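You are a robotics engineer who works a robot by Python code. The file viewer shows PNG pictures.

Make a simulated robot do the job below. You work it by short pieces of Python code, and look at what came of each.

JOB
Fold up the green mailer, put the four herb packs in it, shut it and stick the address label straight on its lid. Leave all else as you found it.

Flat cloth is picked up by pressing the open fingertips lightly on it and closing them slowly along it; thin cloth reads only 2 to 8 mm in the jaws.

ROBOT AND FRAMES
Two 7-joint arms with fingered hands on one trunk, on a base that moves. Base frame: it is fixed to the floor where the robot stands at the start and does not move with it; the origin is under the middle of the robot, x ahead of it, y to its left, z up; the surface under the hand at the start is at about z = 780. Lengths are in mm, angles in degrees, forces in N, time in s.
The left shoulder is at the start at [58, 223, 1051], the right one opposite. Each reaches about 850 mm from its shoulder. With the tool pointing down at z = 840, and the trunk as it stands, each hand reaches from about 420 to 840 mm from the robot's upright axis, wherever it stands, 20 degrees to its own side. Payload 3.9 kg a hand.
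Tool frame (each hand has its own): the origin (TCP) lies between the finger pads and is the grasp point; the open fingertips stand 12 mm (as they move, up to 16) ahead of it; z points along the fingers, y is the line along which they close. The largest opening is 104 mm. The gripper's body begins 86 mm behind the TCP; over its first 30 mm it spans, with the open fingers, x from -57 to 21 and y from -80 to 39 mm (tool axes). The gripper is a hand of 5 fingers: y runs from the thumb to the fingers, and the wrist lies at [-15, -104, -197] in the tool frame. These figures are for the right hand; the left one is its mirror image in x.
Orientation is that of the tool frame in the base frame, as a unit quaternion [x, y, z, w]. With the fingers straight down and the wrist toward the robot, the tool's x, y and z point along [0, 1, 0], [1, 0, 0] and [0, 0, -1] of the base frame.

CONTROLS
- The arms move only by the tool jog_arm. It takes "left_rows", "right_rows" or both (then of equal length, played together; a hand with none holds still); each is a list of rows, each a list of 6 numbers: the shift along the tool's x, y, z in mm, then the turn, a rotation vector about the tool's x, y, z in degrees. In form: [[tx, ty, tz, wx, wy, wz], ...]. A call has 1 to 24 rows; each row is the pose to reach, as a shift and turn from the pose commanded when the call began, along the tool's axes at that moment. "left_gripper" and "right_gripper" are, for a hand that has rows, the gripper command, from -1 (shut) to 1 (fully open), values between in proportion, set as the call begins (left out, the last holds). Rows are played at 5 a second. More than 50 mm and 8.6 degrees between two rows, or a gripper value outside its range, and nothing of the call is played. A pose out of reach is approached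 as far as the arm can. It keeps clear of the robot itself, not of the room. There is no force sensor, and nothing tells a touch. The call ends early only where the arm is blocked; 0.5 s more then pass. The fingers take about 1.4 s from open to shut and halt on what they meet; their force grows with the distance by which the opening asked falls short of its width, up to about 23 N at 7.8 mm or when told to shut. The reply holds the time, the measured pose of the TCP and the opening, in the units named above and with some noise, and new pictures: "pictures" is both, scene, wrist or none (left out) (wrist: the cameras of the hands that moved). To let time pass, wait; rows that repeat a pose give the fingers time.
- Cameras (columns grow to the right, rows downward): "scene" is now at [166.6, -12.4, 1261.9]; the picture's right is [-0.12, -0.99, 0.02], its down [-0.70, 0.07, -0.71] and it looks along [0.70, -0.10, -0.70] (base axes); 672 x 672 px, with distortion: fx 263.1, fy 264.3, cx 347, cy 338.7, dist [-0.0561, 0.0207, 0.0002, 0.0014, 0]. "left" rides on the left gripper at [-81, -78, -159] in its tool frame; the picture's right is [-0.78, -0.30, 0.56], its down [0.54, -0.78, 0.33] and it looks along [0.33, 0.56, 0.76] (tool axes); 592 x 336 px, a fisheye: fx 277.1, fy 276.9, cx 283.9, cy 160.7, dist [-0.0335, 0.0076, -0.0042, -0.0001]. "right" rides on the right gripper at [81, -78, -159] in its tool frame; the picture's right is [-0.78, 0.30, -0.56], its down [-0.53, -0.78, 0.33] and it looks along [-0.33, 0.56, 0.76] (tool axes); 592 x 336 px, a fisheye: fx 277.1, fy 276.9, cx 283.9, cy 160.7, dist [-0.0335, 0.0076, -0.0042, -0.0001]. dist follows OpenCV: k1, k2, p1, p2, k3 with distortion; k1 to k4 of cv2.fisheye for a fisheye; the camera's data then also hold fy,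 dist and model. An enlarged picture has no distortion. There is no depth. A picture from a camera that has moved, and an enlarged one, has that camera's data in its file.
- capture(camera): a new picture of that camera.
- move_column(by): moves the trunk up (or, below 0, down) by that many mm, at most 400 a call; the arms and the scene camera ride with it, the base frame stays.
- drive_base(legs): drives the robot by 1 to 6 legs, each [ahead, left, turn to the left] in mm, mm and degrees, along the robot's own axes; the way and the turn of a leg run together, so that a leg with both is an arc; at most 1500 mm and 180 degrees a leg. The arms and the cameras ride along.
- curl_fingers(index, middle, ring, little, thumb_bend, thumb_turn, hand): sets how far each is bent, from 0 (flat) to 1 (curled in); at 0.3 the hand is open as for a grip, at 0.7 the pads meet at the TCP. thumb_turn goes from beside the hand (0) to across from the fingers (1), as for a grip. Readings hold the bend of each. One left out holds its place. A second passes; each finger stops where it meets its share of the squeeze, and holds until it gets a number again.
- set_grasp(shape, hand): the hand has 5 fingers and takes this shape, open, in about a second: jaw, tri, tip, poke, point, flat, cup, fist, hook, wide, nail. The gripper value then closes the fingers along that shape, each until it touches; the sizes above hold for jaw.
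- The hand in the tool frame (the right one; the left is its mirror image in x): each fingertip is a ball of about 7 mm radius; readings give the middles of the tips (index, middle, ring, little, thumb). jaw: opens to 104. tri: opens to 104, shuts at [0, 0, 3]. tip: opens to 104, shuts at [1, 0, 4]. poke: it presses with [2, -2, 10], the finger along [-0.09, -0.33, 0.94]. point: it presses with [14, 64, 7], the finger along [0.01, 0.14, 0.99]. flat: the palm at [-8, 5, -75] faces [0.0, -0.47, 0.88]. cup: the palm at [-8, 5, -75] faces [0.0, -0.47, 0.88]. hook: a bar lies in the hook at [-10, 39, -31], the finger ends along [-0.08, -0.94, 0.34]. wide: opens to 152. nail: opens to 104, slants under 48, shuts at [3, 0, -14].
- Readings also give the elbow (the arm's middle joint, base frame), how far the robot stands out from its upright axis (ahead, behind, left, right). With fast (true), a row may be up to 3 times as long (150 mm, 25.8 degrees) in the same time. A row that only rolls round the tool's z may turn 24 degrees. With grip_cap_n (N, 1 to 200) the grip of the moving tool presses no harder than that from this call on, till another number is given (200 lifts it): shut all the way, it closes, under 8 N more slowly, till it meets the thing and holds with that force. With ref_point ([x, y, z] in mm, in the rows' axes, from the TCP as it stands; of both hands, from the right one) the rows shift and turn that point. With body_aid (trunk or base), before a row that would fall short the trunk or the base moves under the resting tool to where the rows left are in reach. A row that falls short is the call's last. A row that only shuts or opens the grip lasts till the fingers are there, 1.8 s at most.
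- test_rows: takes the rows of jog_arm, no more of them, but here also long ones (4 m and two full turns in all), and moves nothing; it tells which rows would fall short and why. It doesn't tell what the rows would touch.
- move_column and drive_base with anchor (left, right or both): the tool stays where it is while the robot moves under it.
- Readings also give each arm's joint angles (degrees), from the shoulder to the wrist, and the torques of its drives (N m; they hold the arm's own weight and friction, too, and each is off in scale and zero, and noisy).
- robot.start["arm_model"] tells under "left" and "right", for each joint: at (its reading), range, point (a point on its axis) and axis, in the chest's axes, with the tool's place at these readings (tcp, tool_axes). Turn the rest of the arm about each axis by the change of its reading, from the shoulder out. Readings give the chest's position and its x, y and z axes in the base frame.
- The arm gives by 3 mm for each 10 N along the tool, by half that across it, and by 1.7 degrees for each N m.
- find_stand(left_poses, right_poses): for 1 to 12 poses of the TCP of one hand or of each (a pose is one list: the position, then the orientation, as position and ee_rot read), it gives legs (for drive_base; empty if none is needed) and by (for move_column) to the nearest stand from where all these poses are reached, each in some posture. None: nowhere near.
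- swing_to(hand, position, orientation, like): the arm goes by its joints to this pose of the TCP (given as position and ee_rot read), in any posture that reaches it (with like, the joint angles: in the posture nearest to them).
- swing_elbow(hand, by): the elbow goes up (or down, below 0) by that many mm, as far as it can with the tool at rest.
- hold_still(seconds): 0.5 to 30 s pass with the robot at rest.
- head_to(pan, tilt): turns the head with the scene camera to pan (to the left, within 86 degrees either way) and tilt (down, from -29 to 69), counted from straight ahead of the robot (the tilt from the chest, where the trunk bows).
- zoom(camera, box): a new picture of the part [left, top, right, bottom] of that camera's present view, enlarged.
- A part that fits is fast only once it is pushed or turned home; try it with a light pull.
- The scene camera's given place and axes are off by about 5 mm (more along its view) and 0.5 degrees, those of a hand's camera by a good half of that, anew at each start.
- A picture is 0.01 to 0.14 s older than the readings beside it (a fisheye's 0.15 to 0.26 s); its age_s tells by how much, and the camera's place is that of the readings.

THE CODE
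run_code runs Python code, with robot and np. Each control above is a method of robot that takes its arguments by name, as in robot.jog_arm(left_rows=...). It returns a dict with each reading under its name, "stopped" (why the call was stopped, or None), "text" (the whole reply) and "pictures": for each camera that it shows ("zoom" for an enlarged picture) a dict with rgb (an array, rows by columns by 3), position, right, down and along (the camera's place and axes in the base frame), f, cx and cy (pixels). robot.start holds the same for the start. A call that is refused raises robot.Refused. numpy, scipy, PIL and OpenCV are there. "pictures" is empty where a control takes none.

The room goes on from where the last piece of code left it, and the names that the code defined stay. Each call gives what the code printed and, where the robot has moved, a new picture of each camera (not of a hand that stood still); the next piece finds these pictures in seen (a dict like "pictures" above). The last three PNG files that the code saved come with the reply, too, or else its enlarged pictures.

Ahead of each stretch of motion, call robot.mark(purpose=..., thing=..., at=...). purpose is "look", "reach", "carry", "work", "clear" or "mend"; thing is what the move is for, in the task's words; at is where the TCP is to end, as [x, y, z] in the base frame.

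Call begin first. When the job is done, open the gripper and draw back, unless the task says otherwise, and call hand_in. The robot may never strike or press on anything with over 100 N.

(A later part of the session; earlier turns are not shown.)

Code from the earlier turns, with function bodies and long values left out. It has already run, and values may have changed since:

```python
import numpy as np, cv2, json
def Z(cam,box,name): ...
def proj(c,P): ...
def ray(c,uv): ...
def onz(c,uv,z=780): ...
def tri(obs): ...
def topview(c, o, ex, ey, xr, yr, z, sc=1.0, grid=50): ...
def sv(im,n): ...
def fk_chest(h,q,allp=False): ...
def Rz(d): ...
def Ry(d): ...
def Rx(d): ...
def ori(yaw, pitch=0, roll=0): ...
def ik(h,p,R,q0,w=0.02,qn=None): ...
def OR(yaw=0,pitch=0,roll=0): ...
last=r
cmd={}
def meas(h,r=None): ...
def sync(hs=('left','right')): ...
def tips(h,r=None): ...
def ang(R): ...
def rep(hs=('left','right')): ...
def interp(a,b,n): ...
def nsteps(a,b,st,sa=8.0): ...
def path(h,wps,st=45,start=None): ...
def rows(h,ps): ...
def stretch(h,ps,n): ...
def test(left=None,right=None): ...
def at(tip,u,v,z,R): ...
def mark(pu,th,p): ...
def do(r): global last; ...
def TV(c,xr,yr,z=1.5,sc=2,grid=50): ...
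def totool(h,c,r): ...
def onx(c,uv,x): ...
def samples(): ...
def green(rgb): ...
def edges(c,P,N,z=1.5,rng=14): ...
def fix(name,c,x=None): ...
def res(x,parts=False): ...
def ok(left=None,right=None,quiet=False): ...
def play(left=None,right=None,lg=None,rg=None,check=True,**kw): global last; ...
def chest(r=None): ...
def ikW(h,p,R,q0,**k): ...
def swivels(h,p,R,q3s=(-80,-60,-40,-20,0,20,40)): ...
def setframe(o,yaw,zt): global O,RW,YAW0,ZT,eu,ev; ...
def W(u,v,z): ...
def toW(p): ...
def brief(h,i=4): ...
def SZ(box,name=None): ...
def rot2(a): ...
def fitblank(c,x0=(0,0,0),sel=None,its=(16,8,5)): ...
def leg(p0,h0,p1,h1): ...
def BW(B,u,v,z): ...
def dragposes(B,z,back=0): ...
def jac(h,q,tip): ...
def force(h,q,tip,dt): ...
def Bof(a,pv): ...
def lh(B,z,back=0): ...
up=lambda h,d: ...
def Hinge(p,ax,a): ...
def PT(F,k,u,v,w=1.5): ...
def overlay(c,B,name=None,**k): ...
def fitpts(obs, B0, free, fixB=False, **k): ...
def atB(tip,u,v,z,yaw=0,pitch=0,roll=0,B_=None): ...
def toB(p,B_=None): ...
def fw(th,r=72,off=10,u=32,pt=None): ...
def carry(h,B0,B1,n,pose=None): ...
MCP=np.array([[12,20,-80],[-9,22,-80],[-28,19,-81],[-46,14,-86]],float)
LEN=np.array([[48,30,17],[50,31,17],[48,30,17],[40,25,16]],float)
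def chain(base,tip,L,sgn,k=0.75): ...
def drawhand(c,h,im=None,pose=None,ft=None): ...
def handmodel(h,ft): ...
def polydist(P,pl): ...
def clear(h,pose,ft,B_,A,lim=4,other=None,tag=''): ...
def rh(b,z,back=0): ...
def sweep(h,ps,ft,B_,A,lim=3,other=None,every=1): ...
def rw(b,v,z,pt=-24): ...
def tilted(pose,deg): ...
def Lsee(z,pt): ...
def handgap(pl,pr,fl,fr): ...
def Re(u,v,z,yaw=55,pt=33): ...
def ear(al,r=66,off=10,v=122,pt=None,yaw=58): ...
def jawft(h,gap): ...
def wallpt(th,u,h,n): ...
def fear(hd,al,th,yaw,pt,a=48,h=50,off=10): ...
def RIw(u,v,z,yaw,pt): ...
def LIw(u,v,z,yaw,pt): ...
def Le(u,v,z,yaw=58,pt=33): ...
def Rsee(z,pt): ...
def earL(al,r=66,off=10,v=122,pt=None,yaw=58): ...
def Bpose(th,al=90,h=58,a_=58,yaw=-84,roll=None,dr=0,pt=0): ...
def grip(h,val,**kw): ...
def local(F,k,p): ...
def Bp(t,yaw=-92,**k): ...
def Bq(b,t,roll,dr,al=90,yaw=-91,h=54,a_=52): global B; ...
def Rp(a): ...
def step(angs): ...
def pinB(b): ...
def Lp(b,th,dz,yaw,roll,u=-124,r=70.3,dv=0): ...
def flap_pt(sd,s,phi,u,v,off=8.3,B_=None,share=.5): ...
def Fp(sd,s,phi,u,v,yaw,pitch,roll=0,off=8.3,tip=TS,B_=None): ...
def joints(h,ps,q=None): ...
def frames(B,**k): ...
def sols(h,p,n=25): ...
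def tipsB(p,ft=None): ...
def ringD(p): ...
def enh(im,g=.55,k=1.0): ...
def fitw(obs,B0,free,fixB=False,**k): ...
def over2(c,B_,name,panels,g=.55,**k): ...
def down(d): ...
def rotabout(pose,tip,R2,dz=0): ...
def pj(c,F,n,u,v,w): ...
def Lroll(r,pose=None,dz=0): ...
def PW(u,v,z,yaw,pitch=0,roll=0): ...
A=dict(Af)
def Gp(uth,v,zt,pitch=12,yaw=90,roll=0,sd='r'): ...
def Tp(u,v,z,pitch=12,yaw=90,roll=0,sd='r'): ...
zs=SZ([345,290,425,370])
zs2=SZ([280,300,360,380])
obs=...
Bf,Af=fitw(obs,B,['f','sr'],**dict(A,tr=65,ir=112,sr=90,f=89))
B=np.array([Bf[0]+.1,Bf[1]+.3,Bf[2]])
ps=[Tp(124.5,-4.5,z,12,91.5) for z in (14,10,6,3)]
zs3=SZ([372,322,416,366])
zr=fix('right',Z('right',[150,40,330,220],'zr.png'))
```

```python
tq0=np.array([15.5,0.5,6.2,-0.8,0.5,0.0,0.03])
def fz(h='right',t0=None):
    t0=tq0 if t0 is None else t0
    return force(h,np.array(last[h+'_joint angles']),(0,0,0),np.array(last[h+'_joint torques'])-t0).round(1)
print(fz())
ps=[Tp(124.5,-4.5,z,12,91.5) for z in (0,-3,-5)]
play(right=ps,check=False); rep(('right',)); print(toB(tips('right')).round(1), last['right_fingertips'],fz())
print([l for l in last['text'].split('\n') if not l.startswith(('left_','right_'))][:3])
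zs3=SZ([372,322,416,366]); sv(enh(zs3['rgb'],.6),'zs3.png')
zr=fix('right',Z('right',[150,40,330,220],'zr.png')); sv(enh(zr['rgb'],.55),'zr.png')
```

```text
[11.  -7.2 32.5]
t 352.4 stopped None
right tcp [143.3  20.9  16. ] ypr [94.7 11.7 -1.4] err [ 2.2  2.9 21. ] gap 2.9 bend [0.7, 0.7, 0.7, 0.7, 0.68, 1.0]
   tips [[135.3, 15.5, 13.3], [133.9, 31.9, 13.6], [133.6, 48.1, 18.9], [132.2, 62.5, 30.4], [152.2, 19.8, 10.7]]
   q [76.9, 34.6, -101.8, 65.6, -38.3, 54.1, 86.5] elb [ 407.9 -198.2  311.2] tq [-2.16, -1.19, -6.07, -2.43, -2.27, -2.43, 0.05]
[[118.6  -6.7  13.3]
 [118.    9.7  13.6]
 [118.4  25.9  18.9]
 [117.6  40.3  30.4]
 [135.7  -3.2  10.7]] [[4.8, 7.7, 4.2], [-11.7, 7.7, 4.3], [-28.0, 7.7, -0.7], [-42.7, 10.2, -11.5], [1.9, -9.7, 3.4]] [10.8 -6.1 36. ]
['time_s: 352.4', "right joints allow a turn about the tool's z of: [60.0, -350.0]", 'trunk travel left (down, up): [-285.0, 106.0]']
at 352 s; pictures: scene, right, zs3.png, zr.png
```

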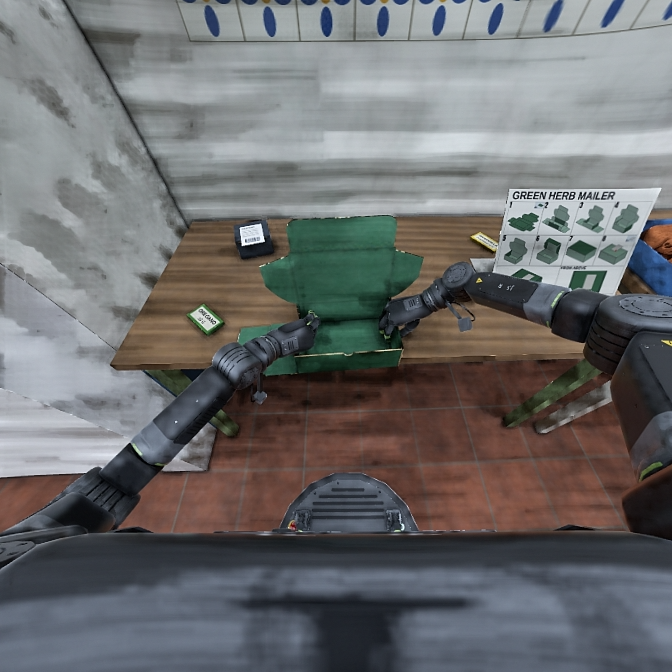

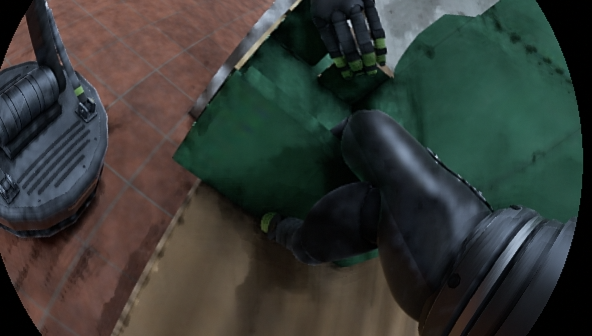

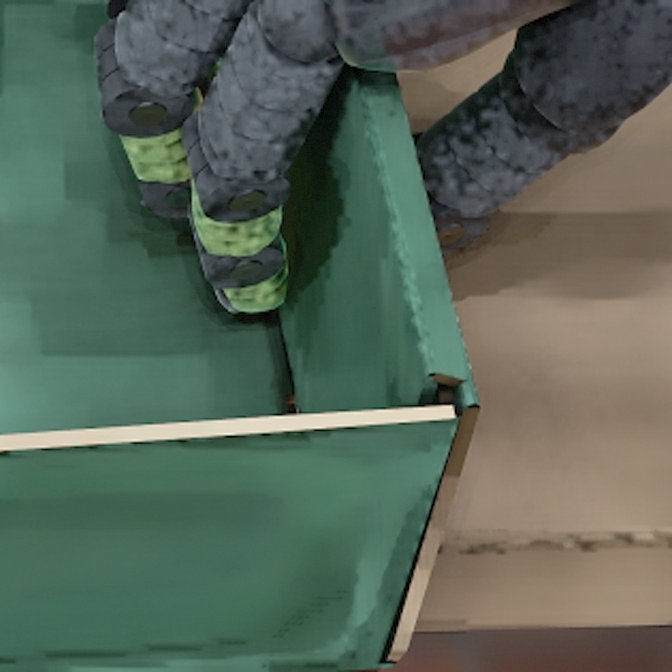

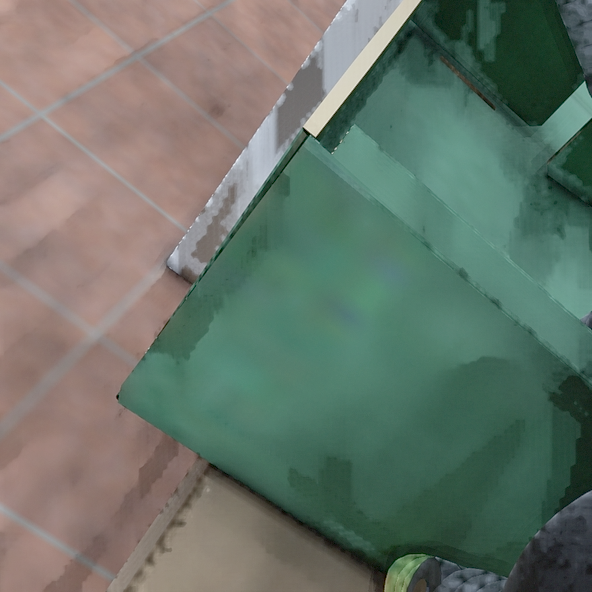

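```python
ftS=np.array(last['right_fingertips']); pm=meas('right')
def edge_in_tool(pose,sr=90,tr=68):
    F=frames(B,**dict(A,sr=sr,tr=tr)); e=W(*PT(F,'tr',217,-5,0)); return (pose[1].T@(e-pose[0])).round(1)
for pt_ in (12,18,24,30,36):
    p=rotabout(pm,np.array([0,0,4.]),OR(94.7,pt_,-1.4))
    print(pt_,edge_in_tool(p),tipsB(p,ftS)[0],tipsB(p,ftS)[4],end=' '); clear('right',p,ftS,B,dict(A,sr=90,tr=68,ir=112),lim=3)
print(chain(MCP[0],ftS[0],LEN[0],1).round(1),chain(MCP[1],ftS[1],LEN[1],1).round(1))
zs4=SZ([375,290,425,340]); sv(np.hstack([enh(zs4['rgb'],.6),drawhand(zs4,'right',enh(zs4['rgb'],.6).copy())]),'zs4.png')
zl=fix('left',Z('left',[110,0,210,100],'zl.png')); sv(enh(zl['rgb'],.6),'zl.png')
zr=fix('right',Z('right',[290,90,390,190],'zr.png')); sv(enh(zr['rgb'],.5),'zr.png')
```

```text
12 [  1.4  18.4 -68.2] [119.0, -7.0, 13.0] [136.0, -3.0, 11.0]  littleP-ir:-9 indexP-ir:-8 littleP-tr:-7 indexP-tr:-7 ringP-ir:-6 middleP-ir:-5 ringP-tr:-5 indexT-ir:-5 ringT-ir:-4
18 [  1.4  25.9 -65.9] [119.0, -7.0, 14.0] [135.0, -3.0, 10.0]  littleP-ir:-10 indexP-ir:-10 middleP-tr:-9 littleP-tr:-9 indexP-tr:-9 ringP-ir:-8 middleP-ir:-8 ringP-tr:-7 littleP-br:-7
24 [  1.4  33.1 -62.8] [119.0, -7.0, 15.0] [135.0, -3.0, 9.0]  middleP-ir:-11 littleP-sr:-10 indexP-sr:-10 littleM-ir:-10 littleP-ir:-10 ringP-tr:-10 ringP-ir:-9 ringP-sr:-9 littleP-br:-9
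30 [  1.4  39.9 -59. ] [119.0, -7.0, 16.0] [135.0, -3.0, 8.0]  middleP-sr:-11 ringP-ir:-10 middleP-ir:-10 littleM-br:-10 littleP-br:-10 indexP-fr:-10 littleM-sr:-10 littleP-sr:-10 ringP-br:-10
36 [  1.4  46.2 -54.5] [120.0, -7.0, 16.0] [134.0, -3.0, 7.0]  ringP-sr:-10 middleP-sr:-10 indexP-ir:-10 indexM-ir:-10 indexP-sr:-10 littleM-sr:-10 littleM-br:-9 ringP-ir:-9 ringM-ir:-9
[[ 12.   20.  -80. ]
 [  8.4  33.  -33.8]
 [  6.1  21.2  -6.2]
 [  4.8   7.7   4.2]] [[ -9.   22.  -80. ]
 [-10.4  36.4 -32. ]
 [-11.2  22.4  -4.3]
 [-11.7   7.7   4.3]]
at 352 s; pictures: zs4.png, zl.png, zr.png
```

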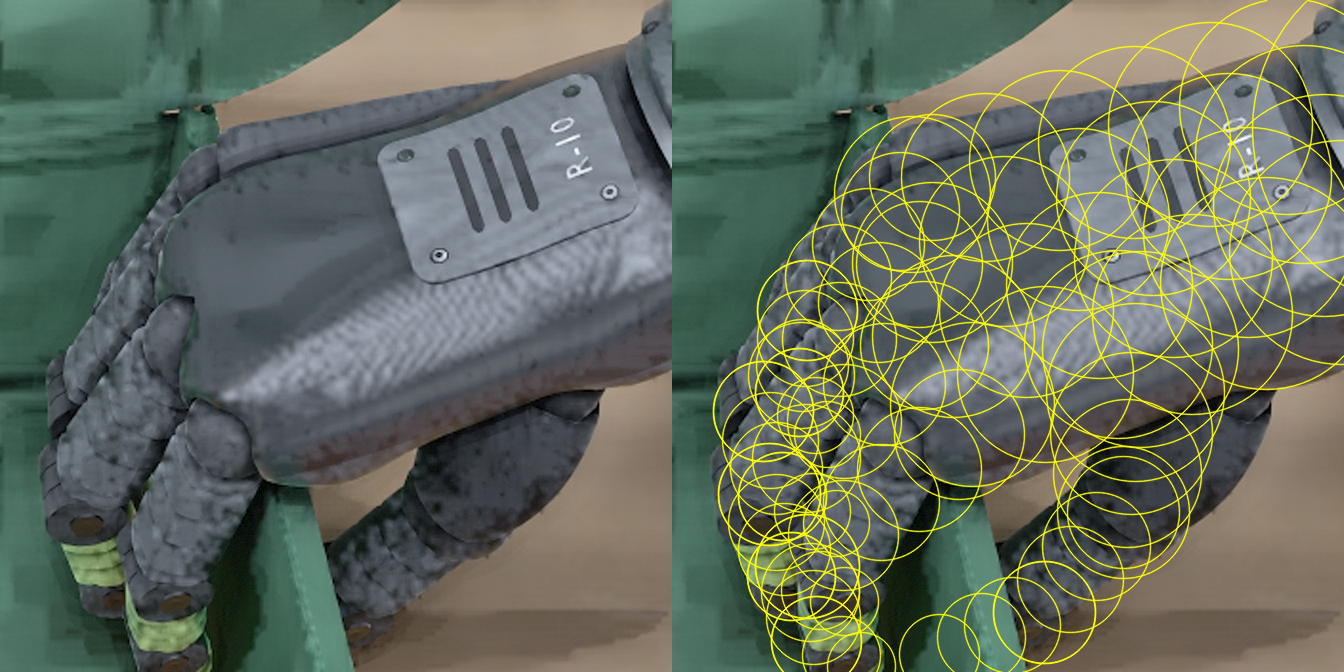

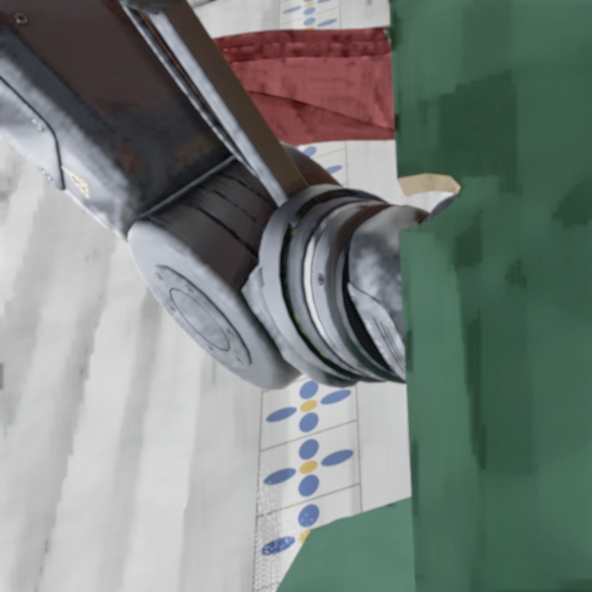

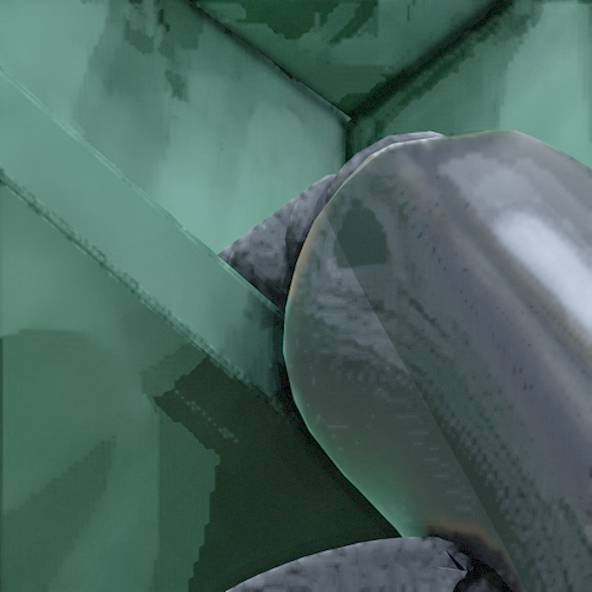

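```python
ps=[Tp(124.5,-4.5,z,p_,91.5) for z,p_ in ((-7,14),(-10,16),(-13,16),(-15,16))]
play(right=ps,check=False); rep(); print(toB(tips('right')).round(1), last['right_fingertips'],fz())
print([l for l in last['text'].split('\n') if not l.startswith(('left_','right_'))][:3])
zs3=SZ([372,322,416,366]); sv(enh(zs3['rgb'],.6),'zs3.png')
zr=fix('right',Z('right',[150,40,330,220],'zr.png')); sv(enh(zr['rgb'],.55),'zr.png')
```

```text
t 353.5 stopped stopped in row 4 (right hand): the arm was blocked; the commanded pose is now the measured one
left tcp [-97.8  43.7  51.5] ypr [-87.3   0.7  63. ] err [0.4 4.8 8.9] gap 0.0 bend [0.68, 0.7, 0.57, 0.55, 0.67, 1.0]
   tips [[-91.1, 46.3, 43.8], [-91.3, 52.7, 59.8], [-74.0, 56.5, 76.3], [-69.9, 53.5, 95.3], [-103.1, 44.5, 49.9]]
   q [15.7, 34.4, -34.7, 109.5, 30.5, -29.7, -66.8] elb [-386.8 -364.2  121.7] tq [9.9, 5.06, 3.05, 5.12, 0.27, 0.74, -0.06]
right tcp [140.1  26.4  15.5] ypr [96.4 13.  -1.9] err [0. 0. 0.] gap 2.5 bend [0.7, 0.7, 0.7, 0.7, 0.68, 1.0]
   tips [[132.2, 20.8, 13.0], [131.6, 37.1, 13.8], [129.7, 53.3, 18.8], [129.8, 67.6, 30.5], [150.1, 25.6, 9.5]]
   q [76.4, 34.6, -100.6, 64.9, -37.8, 55.8, 84.4] elb [ 409.4 -199.8  312.4] tq [13.09, 1.16, 4.68, -1.07, 0.65, -0.31, 0.25]
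Traceback (most recent call last):
  File "code195", line 3, in <module>
    play(right=ps,check=False); rep(); print(toB(tips('right')).round(1), last['right_fingertips'],fz())
    ~~~~^^^^^^^^^^^^^^^^^^^^^^
  File "code19", line 33, in play
    sync(ps.keys()); rep(); raise RuntimeError(f"ended early {last['stopped']} {short}")
                            ^^^^^^^^^^^^^^^^^^^^^^^^^^^^^^^^^^^^^^^^^^^^^^^^^^^^^^^^^^^^
RuntimeError: ended early stopped in row 4 (right hand): the arm was blocked; the commanded pose is now the measured one []
at 354 s; pictures: scene, right, left
```

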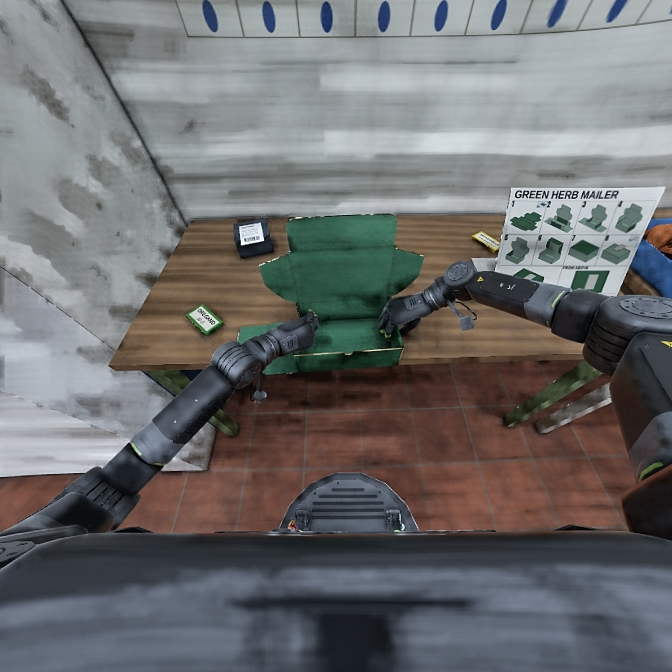

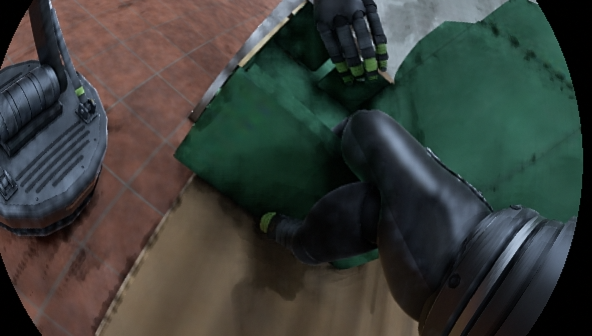

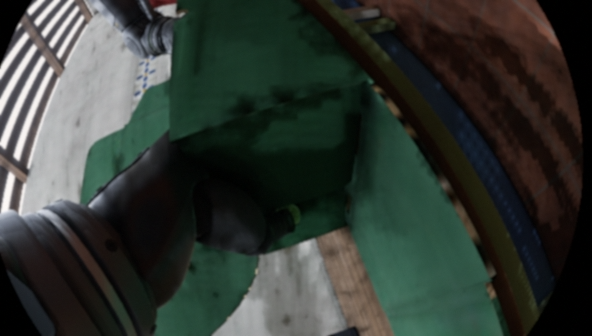

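```python
print(last['text'][:300]); print([l for l in last['text'].split('\n') if not l.startswith(('left_','right_'))])
sync()
zs3=SZ([372,322,416,366]); sv(enh(zs3['rgb'],.6),'zs3.png')
zr=fix('right',Z('right',[150,40,330,220],'zr.png')); sv(enh(zr['rgb'],.55),'zr.png')
zs2=SZ([280,300,360,380]); sv(enh(zs2['rgb'],.6),'zs2.png')
```

```text
time_s: 353.5
left_position: [252.4, -125.7, 830.8]
left_ee_rot: [0.839, -0.151, 0.514, 0.096]
left_finger_gap: 0.0
left_shape: fingers
left_bend: [0.68, 0.7, 0.57, 0.55, 0.67, 1.0]
left_fingertips: [[-5.8, 6.7, 5.6], [11.3, 6.8, 4.1], [27.4, 24.3, -0.5], [42.9, 28.5, -11.9], [-0.9, -5.3, 1.6]]
left
['time_s: 353.5', "right joints allow a turn about the tool's z of: [60.0, -360.0]", 'trunk travel left (down, up): [-285.0, 106.0]', 'robot x, y, heading: [-270.4, -19.6, -24.5]', 'stands out: [580.0, 376.0, 477.0, 464.0]', 'chest position: [-283.2, -15.2, 1170.6]', 'chest axes: [[0.9101, -0.4121, -0.0437], [0.4125, 0.911, 0.0001], [0.0398, -0.0181, 0.999]]', 'head pan, tilt: [0.1, 52.0]', 'stopped in row 4 (right hand): the arm was blocked; the commanded pose is now the measured one']
at 354 s; pictures: zs3.png, zr.png, zs2.png
```

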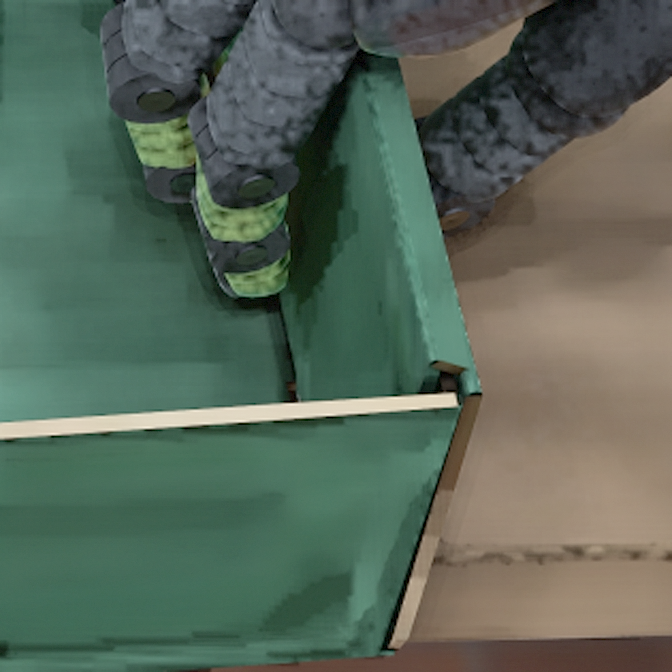

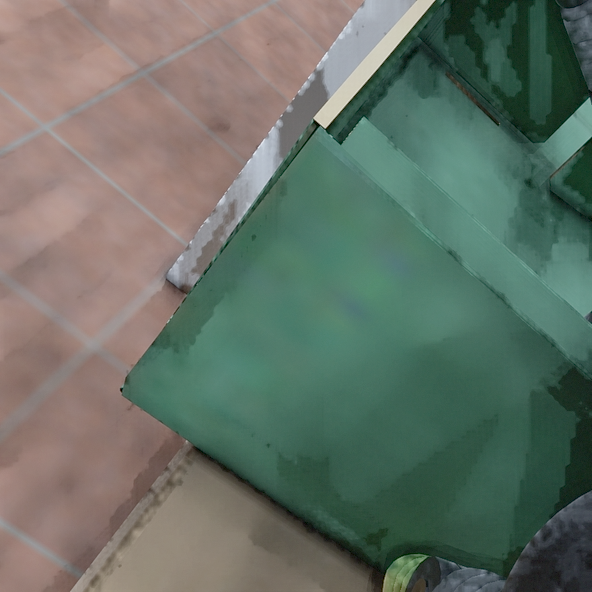

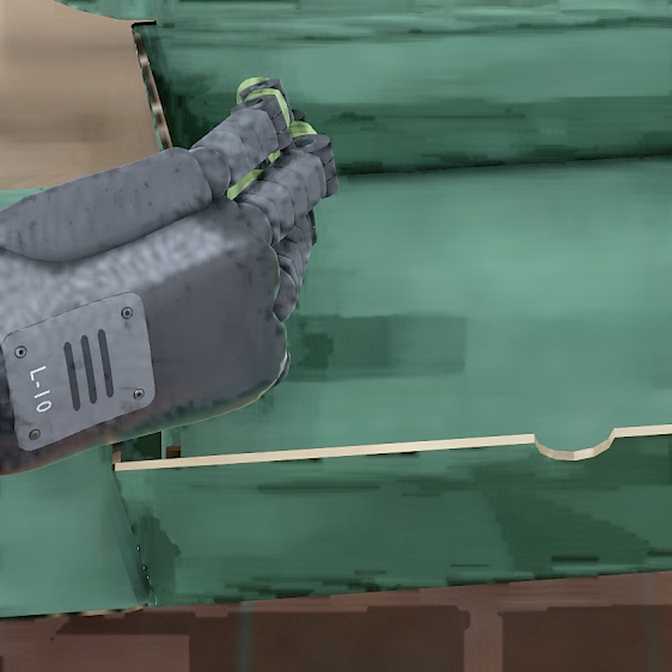

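```python
obs=[(zs3,'f',126,-162.5,0,(457,407)),(zs3,'sr',210,-83,0,(481,394)),(zs2,'f',-126,-162.5,0,(114,469)),(zs2,'base',-129,-81.5,0,(149,606)),(zr,'sr',129,-83,0,(122,391)),(zr,'sr',210,-83,0,(314,123))]
Bf,Af=fitw(obs,B,['f','sr'],**dict(A))
for tr_ in (60,70,80,90):
    F=frames(Bf,**dict(Af,tr=tr_,ir=180-Af['sr']+90-tr_))
    for c,nm in ((zs3,'scene'),(zr,'right')):
        o=proj(c,W(*PT(F,'sr',210,-83,0)))[0]
        print(tr_,nm,[(proj(c,W(*PT(F,'tr',u_,-79,w_)))[0]-o).round(0).tolist() for u_,w_ in ((210,0),(217,0),(217,3))],end='  ')
    print()
zr4=fix('right',Z('right',[230,55,290,115],'zr4.png')); sv(enh(zr4['rgb'],.6),'zr4.png')
zs5=SZ([386,338,408,360]); sv(enh(zs5['rgb'],.6),'zs5.png')
```

```text
B [16.1 21.5  2.7] {'f': 88.9, 'sr': 91.1} res mm [0.3 0.8 1.1 0.8 2.1 4.1]
60 scene [[-9.0, -26.0], [-44.0, -35.0], [-56.0, -25.0]]  60 right [[26.0, 10.0], [49.0, -20.0], [43.0, -12.0]]  
70 scene [[-10.0, -26.0], [-50.0, -31.0], [-59.0, -21.0]]  70 right [[27.0, 9.0], [47.0, -17.0], [39.0, -8.0]]  
80 scene [[-12.0, -26.0], [-54.0, -27.0], [-60.0, -16.0]]  80 right [[27.0, 8.0], [44.0, -14.0], [35.0, -3.0]]  
90 scene [[-13.0, -26.0], [-58.0, -22.0], [-61.0, -12.0]]  90 right [[28.0, 7.0], [41.0, -10.0], [31.0, 3.0]]
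at 354 s; pictures: zr4.png, zs5.png
```

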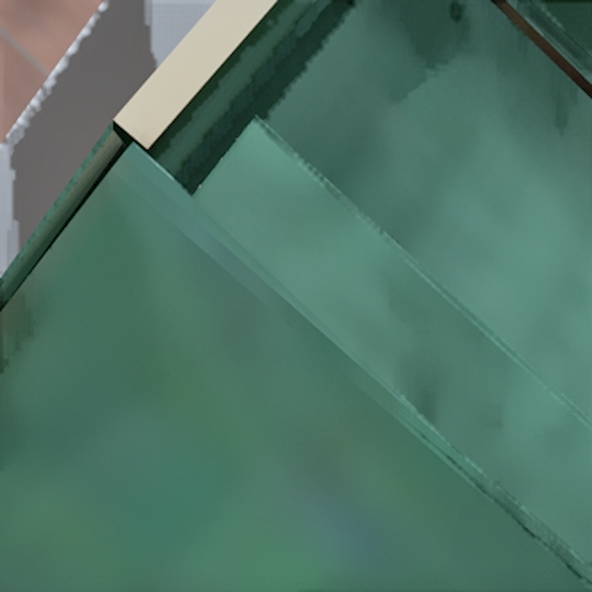

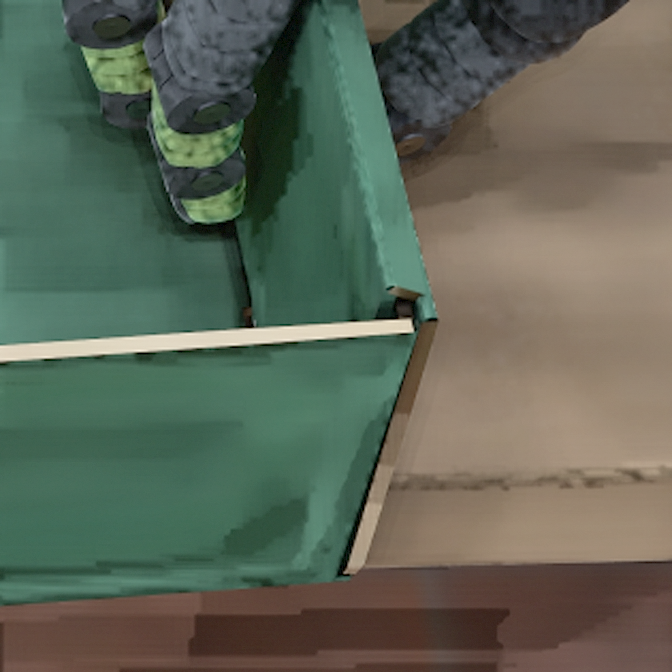

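```python
zs4=SZ([378,300,422,344]); im=enh(zs4['rgb'],.55).copy()
pm=meas('right')
# grid in tool plane x=20
for y in range(-20,61,10):
    for z in range(-100,11,10):
        uv=proj(zs4,pm[0]+pm[1]@np.array([20.,y,z]))[0]
        cv2.circle(im,tuple(int(a) for a in uv),2,(255,255,0),-1)
        if y%20==0 and z%20==0: cv2.putText(im,f'{y},{z}',(int(uv[0])+3,int(uv[1])),cv2.FONT_HERSHEY_SIMPLEX,.4,(255,80,80),1,cv2.LINE_AA)
sv(cv2.resize(im,None,fx=1.6,fy=1.6),'zs4.png')
B=np.array([16.2,21.8,2.7]); print(edge_in_tool(pm,91,69))
```

```text
[  1.3  18.6 -68.4]
at 354 s; pictures: zs4.png
```

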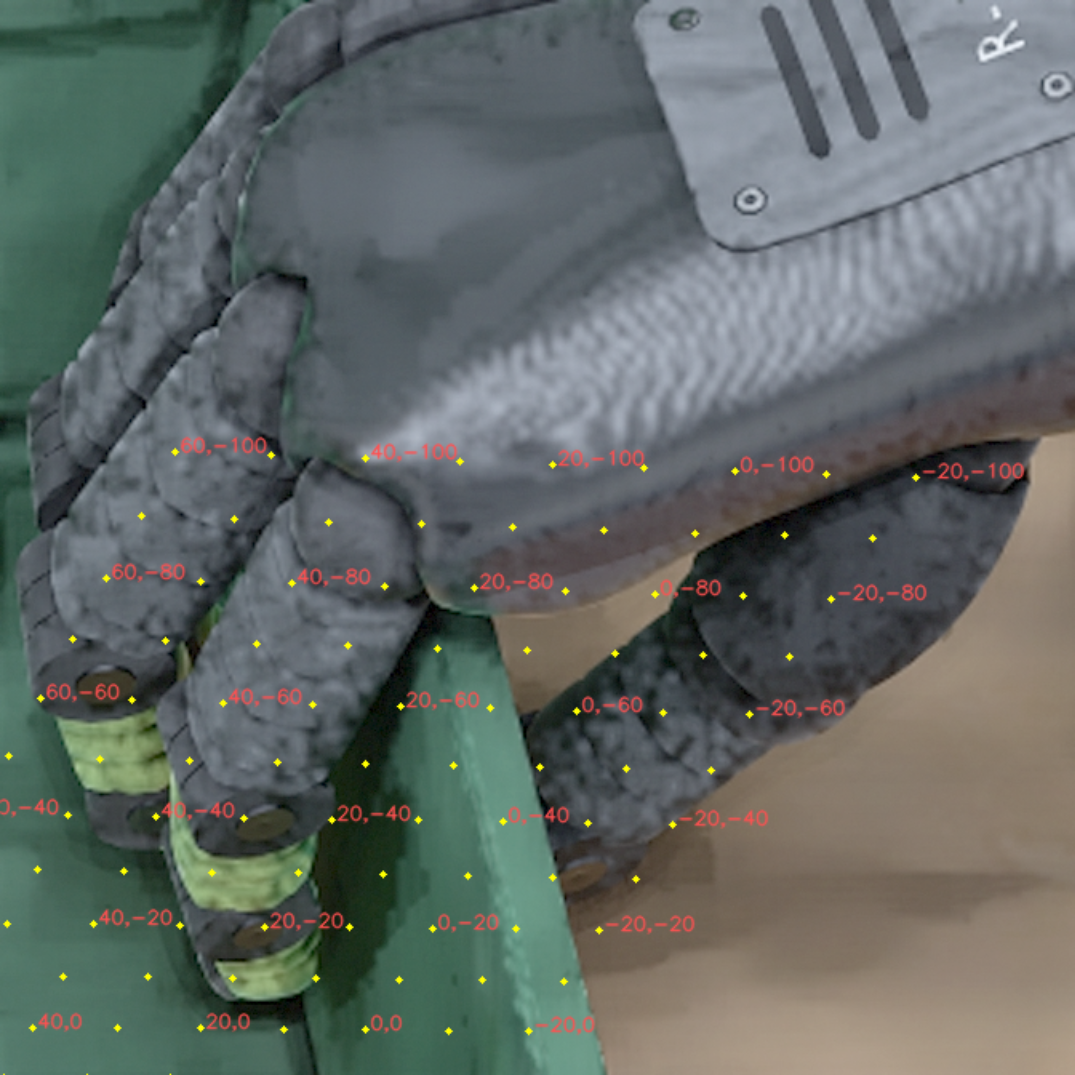

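```python
pm=cmd['right']; pl_=cmd['left']; tb=toB(toW(pm[0]))[0]; print(tb)
dn=lambda p,d:(p[0]-np.array([0,0,d]),p[1])
ps=[Tp(tb[0],tb[1],z,12,92,r_) for z,r_ in ((15.5,-1),(15.5,2),(15,5),(13,7),(6,7),(0,7),(-4,7))]
mark('work','green mailer: press the right tabs into their slots',ps[-1][0])
play(left=[dn(pl_,4)],check=False)
play(right=ps,rg=-1,check=False,grip_cap_n=10); rep(); print(toB(tips('right')).round(1), last['right_fingertips'],fz())
zs3=SZ([372,322,416,366]); sv(enh(zs3['rgb'],.6),'zs3.png')
zr=fix('right',Z('right',[150,40,330,220],'zr.png')); sv(enh(zr['rgb'],.55),'zr.png')
```

```text
[124.   -1.3  15.5]
t 355.8 stopped None
left tcp [-99.3  43.3  51.7] ypr [-87.2   0.9  63.3] err [-1.6 -0.4  4.2] gap 0.0 bend [0.69, 0.7, 0.57, 0.55, 0.68, 1.0]
   tips [[-93.6, 45.4, 43.8], [-92.9, 52.2, 60.0], [-75.6, 56.0, 76.6], [-71.4, 52.9, 95.6], [-106.2, 43.8, 50.6]]
   q [16.0, 34.2, -34.9, 108.5, 30.5, -29.3, -67.0] elb [-384.4 -362.   124.4] tq [4.51, 3.92, -0.55, 4.14, 0.73, -0.4, 0.1]
right tcp [139.7  28.2  15.8] ypr [95.3 12.2  4.9] err [-0.4  1.8 19.8] gap 3.6 bend [0.7, 0.7, 0.7, 0.7, 0.67, 1.0]
   tips [[132.4, 20.6, 14.9], [132.4, 39.9, 13.7], [130.5, 54.4, 14.6], [127.8, 70.6, 26.5], [152.2, 27.4, 10.4]]
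   q [76.3, 29.5, -101.4, 55.7, -36.0, 62.6, 87.9] elb [ 383.4 -188.1  302.3] tq [-1.81, 0.55, -5.74, -4.11, -2.43, -2.87, 0.33]
[[116.   -6.7  14.9]
 [117.   12.6  13.7]
 [115.8  27.2  14.6]
 [113.8  43.5  26.5]
 [136.1  -0.8  10.4]] [[6.8, 7.5, 3.1], [-12.5, 5.8, 2.3], [-27.0, 6.8, 0.3], [-42.3, 10.8, -12.4], [1.4, -13.3, 2.8]] [ 7.3 -4.6 31.7]
at 356 s; pictures: scene, right, zs3.png, zr.png
```

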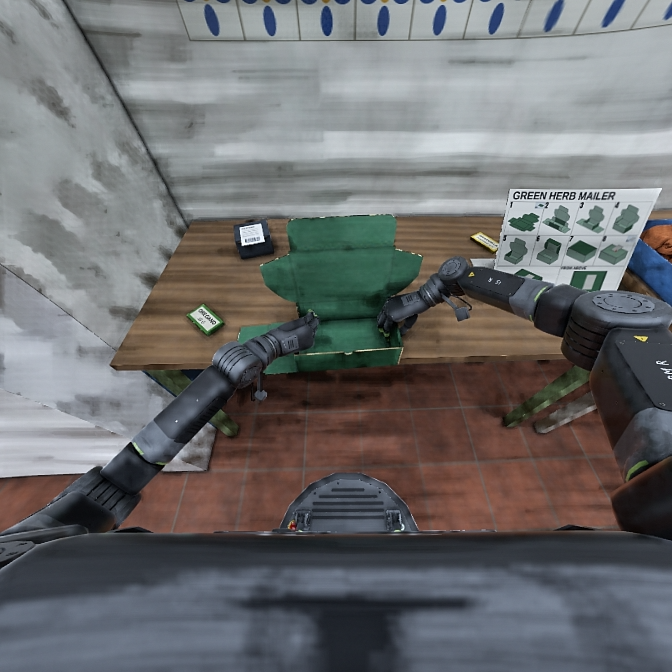

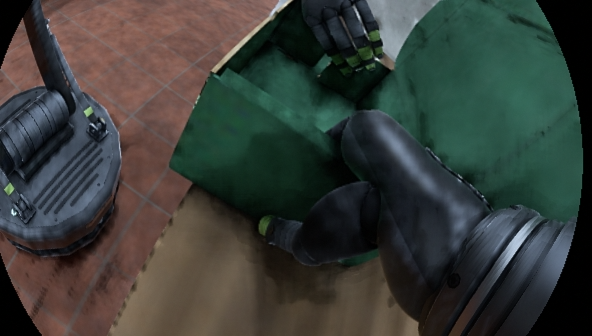

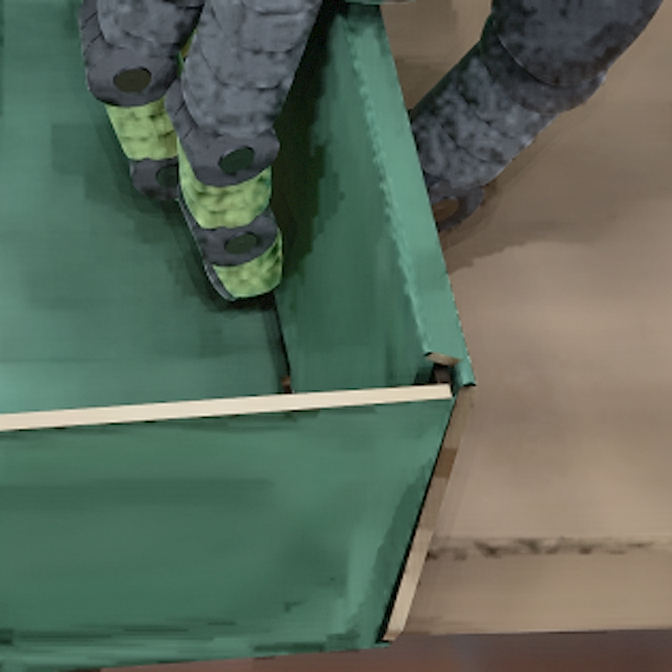

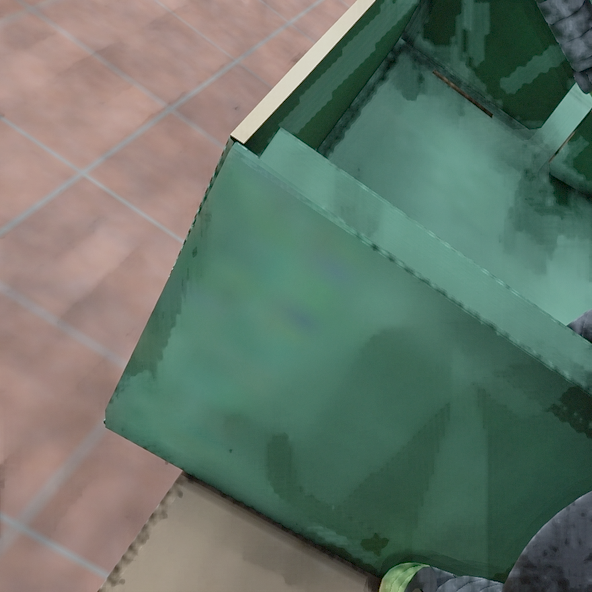

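```python
zr4=fix('right',Z('right',[205,60,255,110],'zr4.png')); sv(enh(zr4['rgb'],.6),'zr4.png')
zr5=fix('right',Z('right',[290,110,360,180],'zr5.png')); sv(enh(zr5['rgb'],.45),'zr5.png')
zs5=SZ([380,332,400,352]); sv(enh(zs5['rgb'],.5),'zs5.png')
for tr_ in (60,70,80,90):
    F=frames(B,**dict(A,sr=91,tr=tr_,ir=179-tr_)); c=zr4
    o=proj(c,W(*PT(F,'sr',210,-83,0)))[0]
    print(tr_,o.round(),[(proj(c,W(*PT(F,n_,u_,v_,w_)))[0]-o).round(0).tolist() for n_,u_,v_,w_ in (('sr',210,-83,3),('tr',210,-79,0),('tr',217,-79,0))])
```

```text
60 [121. 244.] [[21.0, -23.0], [76.0, 20.0], [140.0, -72.0]]
70 [121. 244.] [[21.0, -23.0], [79.0, 16.0], [138.0, -64.0]]
80 [121. 244.] [[21.0, -23.0], [81.0, 13.0], [133.0, -53.0]]
90 [121. 244.] [[21.0, -23.0], [83.0, 11.0], [128.0, -41.0]]
at 356 s; pictures: zr4.png, zr5.png, zs5.png
```

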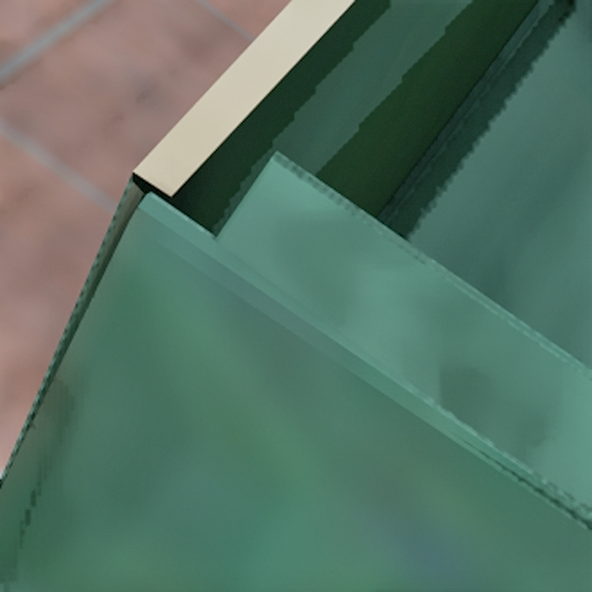

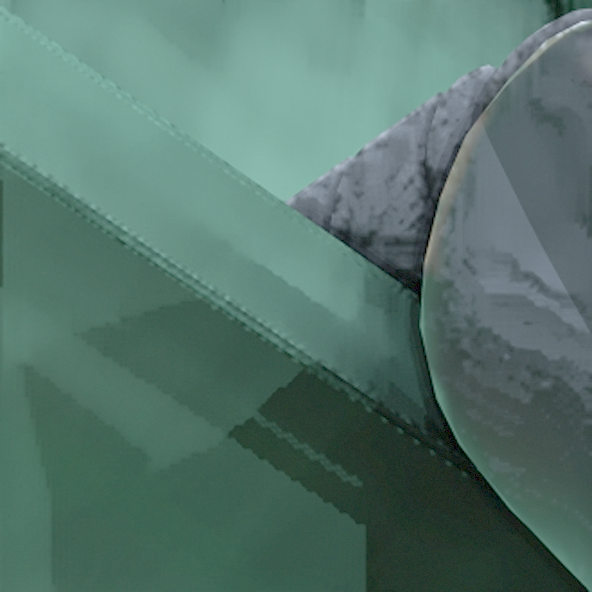

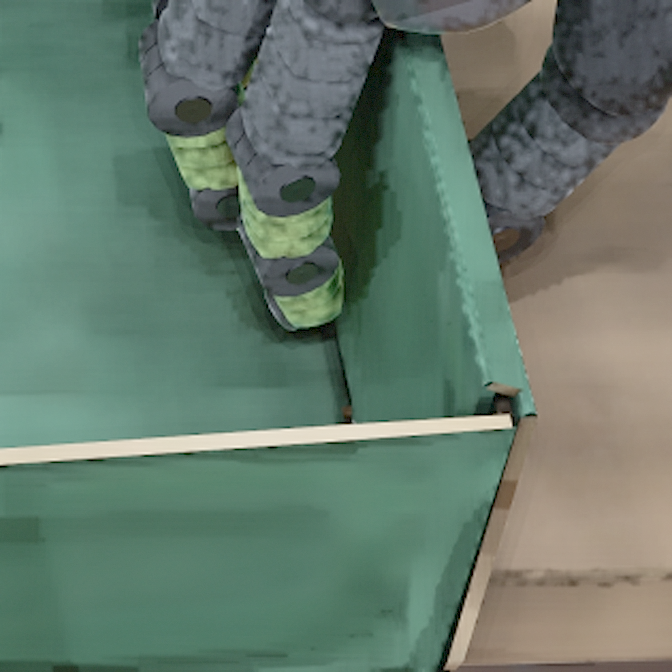

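```python
ps=[Tp(tb[0],tb[1],z,12,92,r_) for z,r_ in ((0,6.5),(3,6),(6,5.5),(8,5),(10,5),(12,5),(14,5),(16,5),(18,5))]
mark('work','green mailer: try whether the right tabs hold',ps[-1][0])
play(right=ps,rg=-0.55,check=False); rep(); print(toB(tips('right')).round(1), last['right_fingertips'],fz())
zs3=SZ([372,322,416,366]); sv(enh(zs3['rgb'],.6),'zs3.png')
zr4=fix('right',Z('right',[200,55,260,115],'zr4.png')); sv(enh(zr4['rgb'],.6),'zr4.png')
```

```text
t 358.1 stopped None
left tcp [-98.   42.7  50. ] ypr [-87.1   1.2  63.2] err [-0.2 -1.   2.5] gap 0.0 bend [0.69, 0.7, 0.57, 0.55, 0.68, 1.0]
   tips [[-92.3, 44.8, 42.1], [-91.6, 51.7, 58.3], [-74.3, 55.4, 74.9], [-70.2, 52.3, 93.9], [-104.9, 43.3, 48.9]]
   q [15.6, 34.3, -34.8, 109.3, 30.4, -29.3, -66.8] elb [-387.7 -362.8  123. ] tq [5.78, 5.93, 0.75, 2.19, 0.39, -0.45, 0.07]
right tcp [140.4  24.4  17.3] ypr [94.3 12.5  5.4] err [ 0.3 -1.9 -0.7] gap 18.3 bend [0.63, 0.62, 0.62, 0.59, 0.64, 1.0]
   tips [[124.5, 16.7, 17.6], [121.0, 34.2, 16.9], [122.1, 51.5, 18.4], [116.0, 66.4, 31.7], [154.6, 25.0, 10.7]]
   q [76.6, 31.3, -101.3, 58.8, -36.1, 61.1, 89.3] elb [ 391.  -187.1  303.6] tq [16.44, 1.85, 5.82, -2.02, 0.59, 0.09, 0.16]
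[[107.9 -10.2  17.6]
 [105.3   7.5  16.9]
 [107.2  24.7  18.4]
 [101.8  39.8  31.7]
 [138.4  -3.4  10.7]] [[6.5, 16.0, 3.9], [-11.2, 18.3, 3.4], [-28.1, 16.7, -0.2], [-42.1, 24.7, -13.4], [-0.1, -15.3, 3.4]] [-2.1  0.1 -2.7]
at 358 s; pictures: scene, right, zs3.png, zr4.png
```

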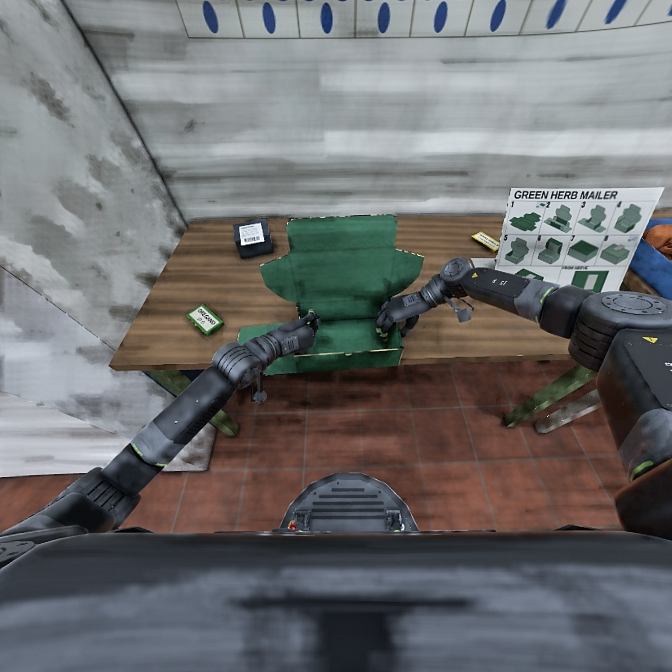

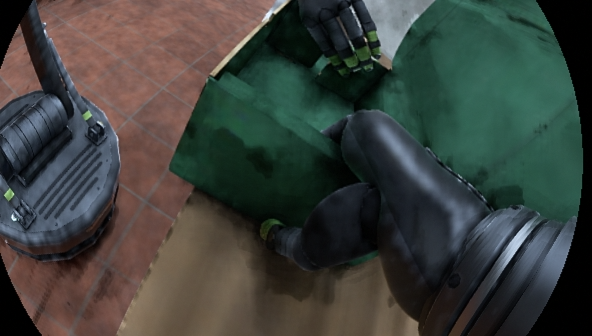

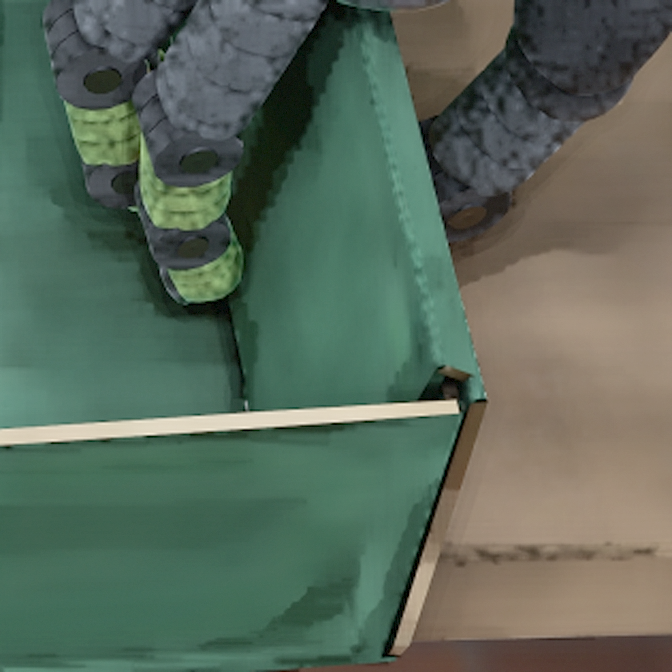

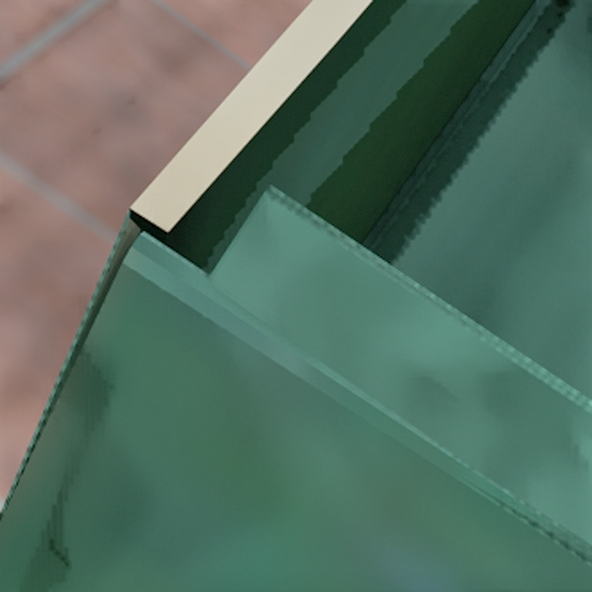

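```python
za=SZ([270,200,350,280],'za.png'); zb=SZ([360,200,440,280],'zb.png')
zc=SZ([376,285,406,315]); sv(enh(zc['rgb'],.6),'zc.png')
```

```text
at 358 s; pictures: za.png, zb.png, zc.png
```

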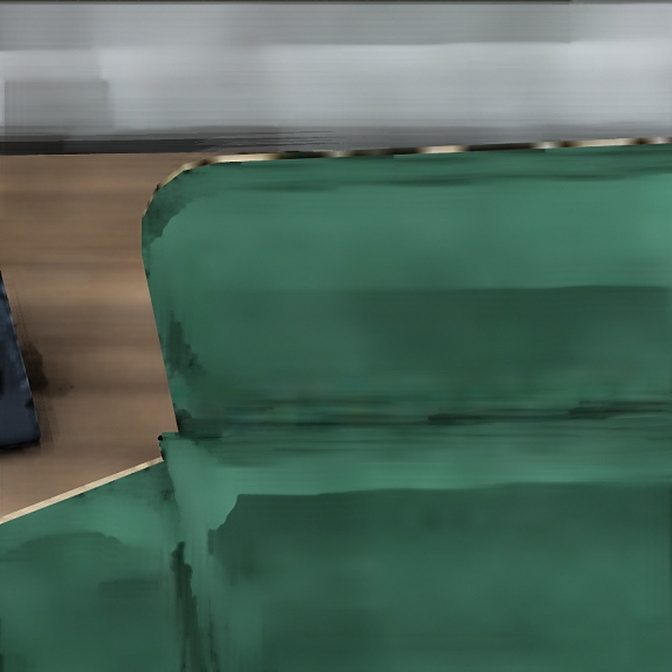

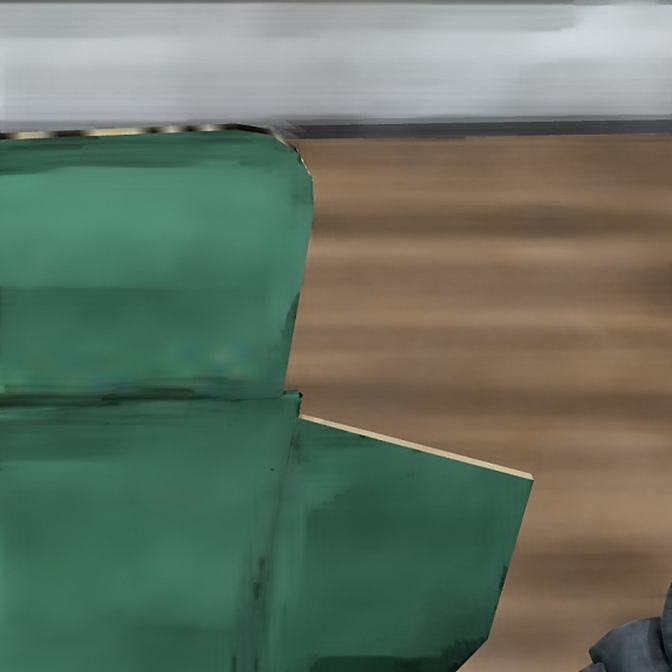

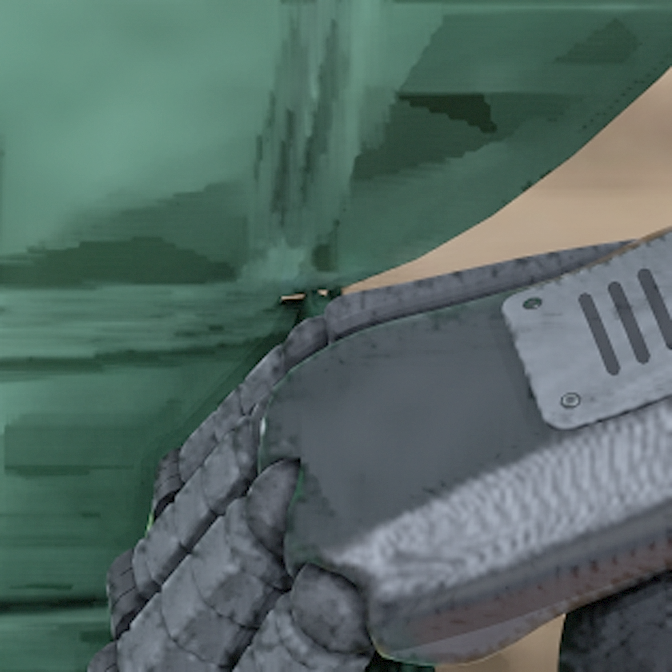

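```python
zs2=SZ([280,300,360,380]); sv(enh(zs2['rgb'],.6),'zs2.png')
zl=fix('left',Z('left',[290,150,390,250],'zl.png')); sv(enh(zl['rgb'],.4),'zl.png')
zr=fix('right',Z('right',[330,20,560,250],'zr.png')); sv(enh(zr['rgb'],.55),'zr.png')
```

```text
at 358 s; pictures: zs2.png, zl.png, zr.png
```

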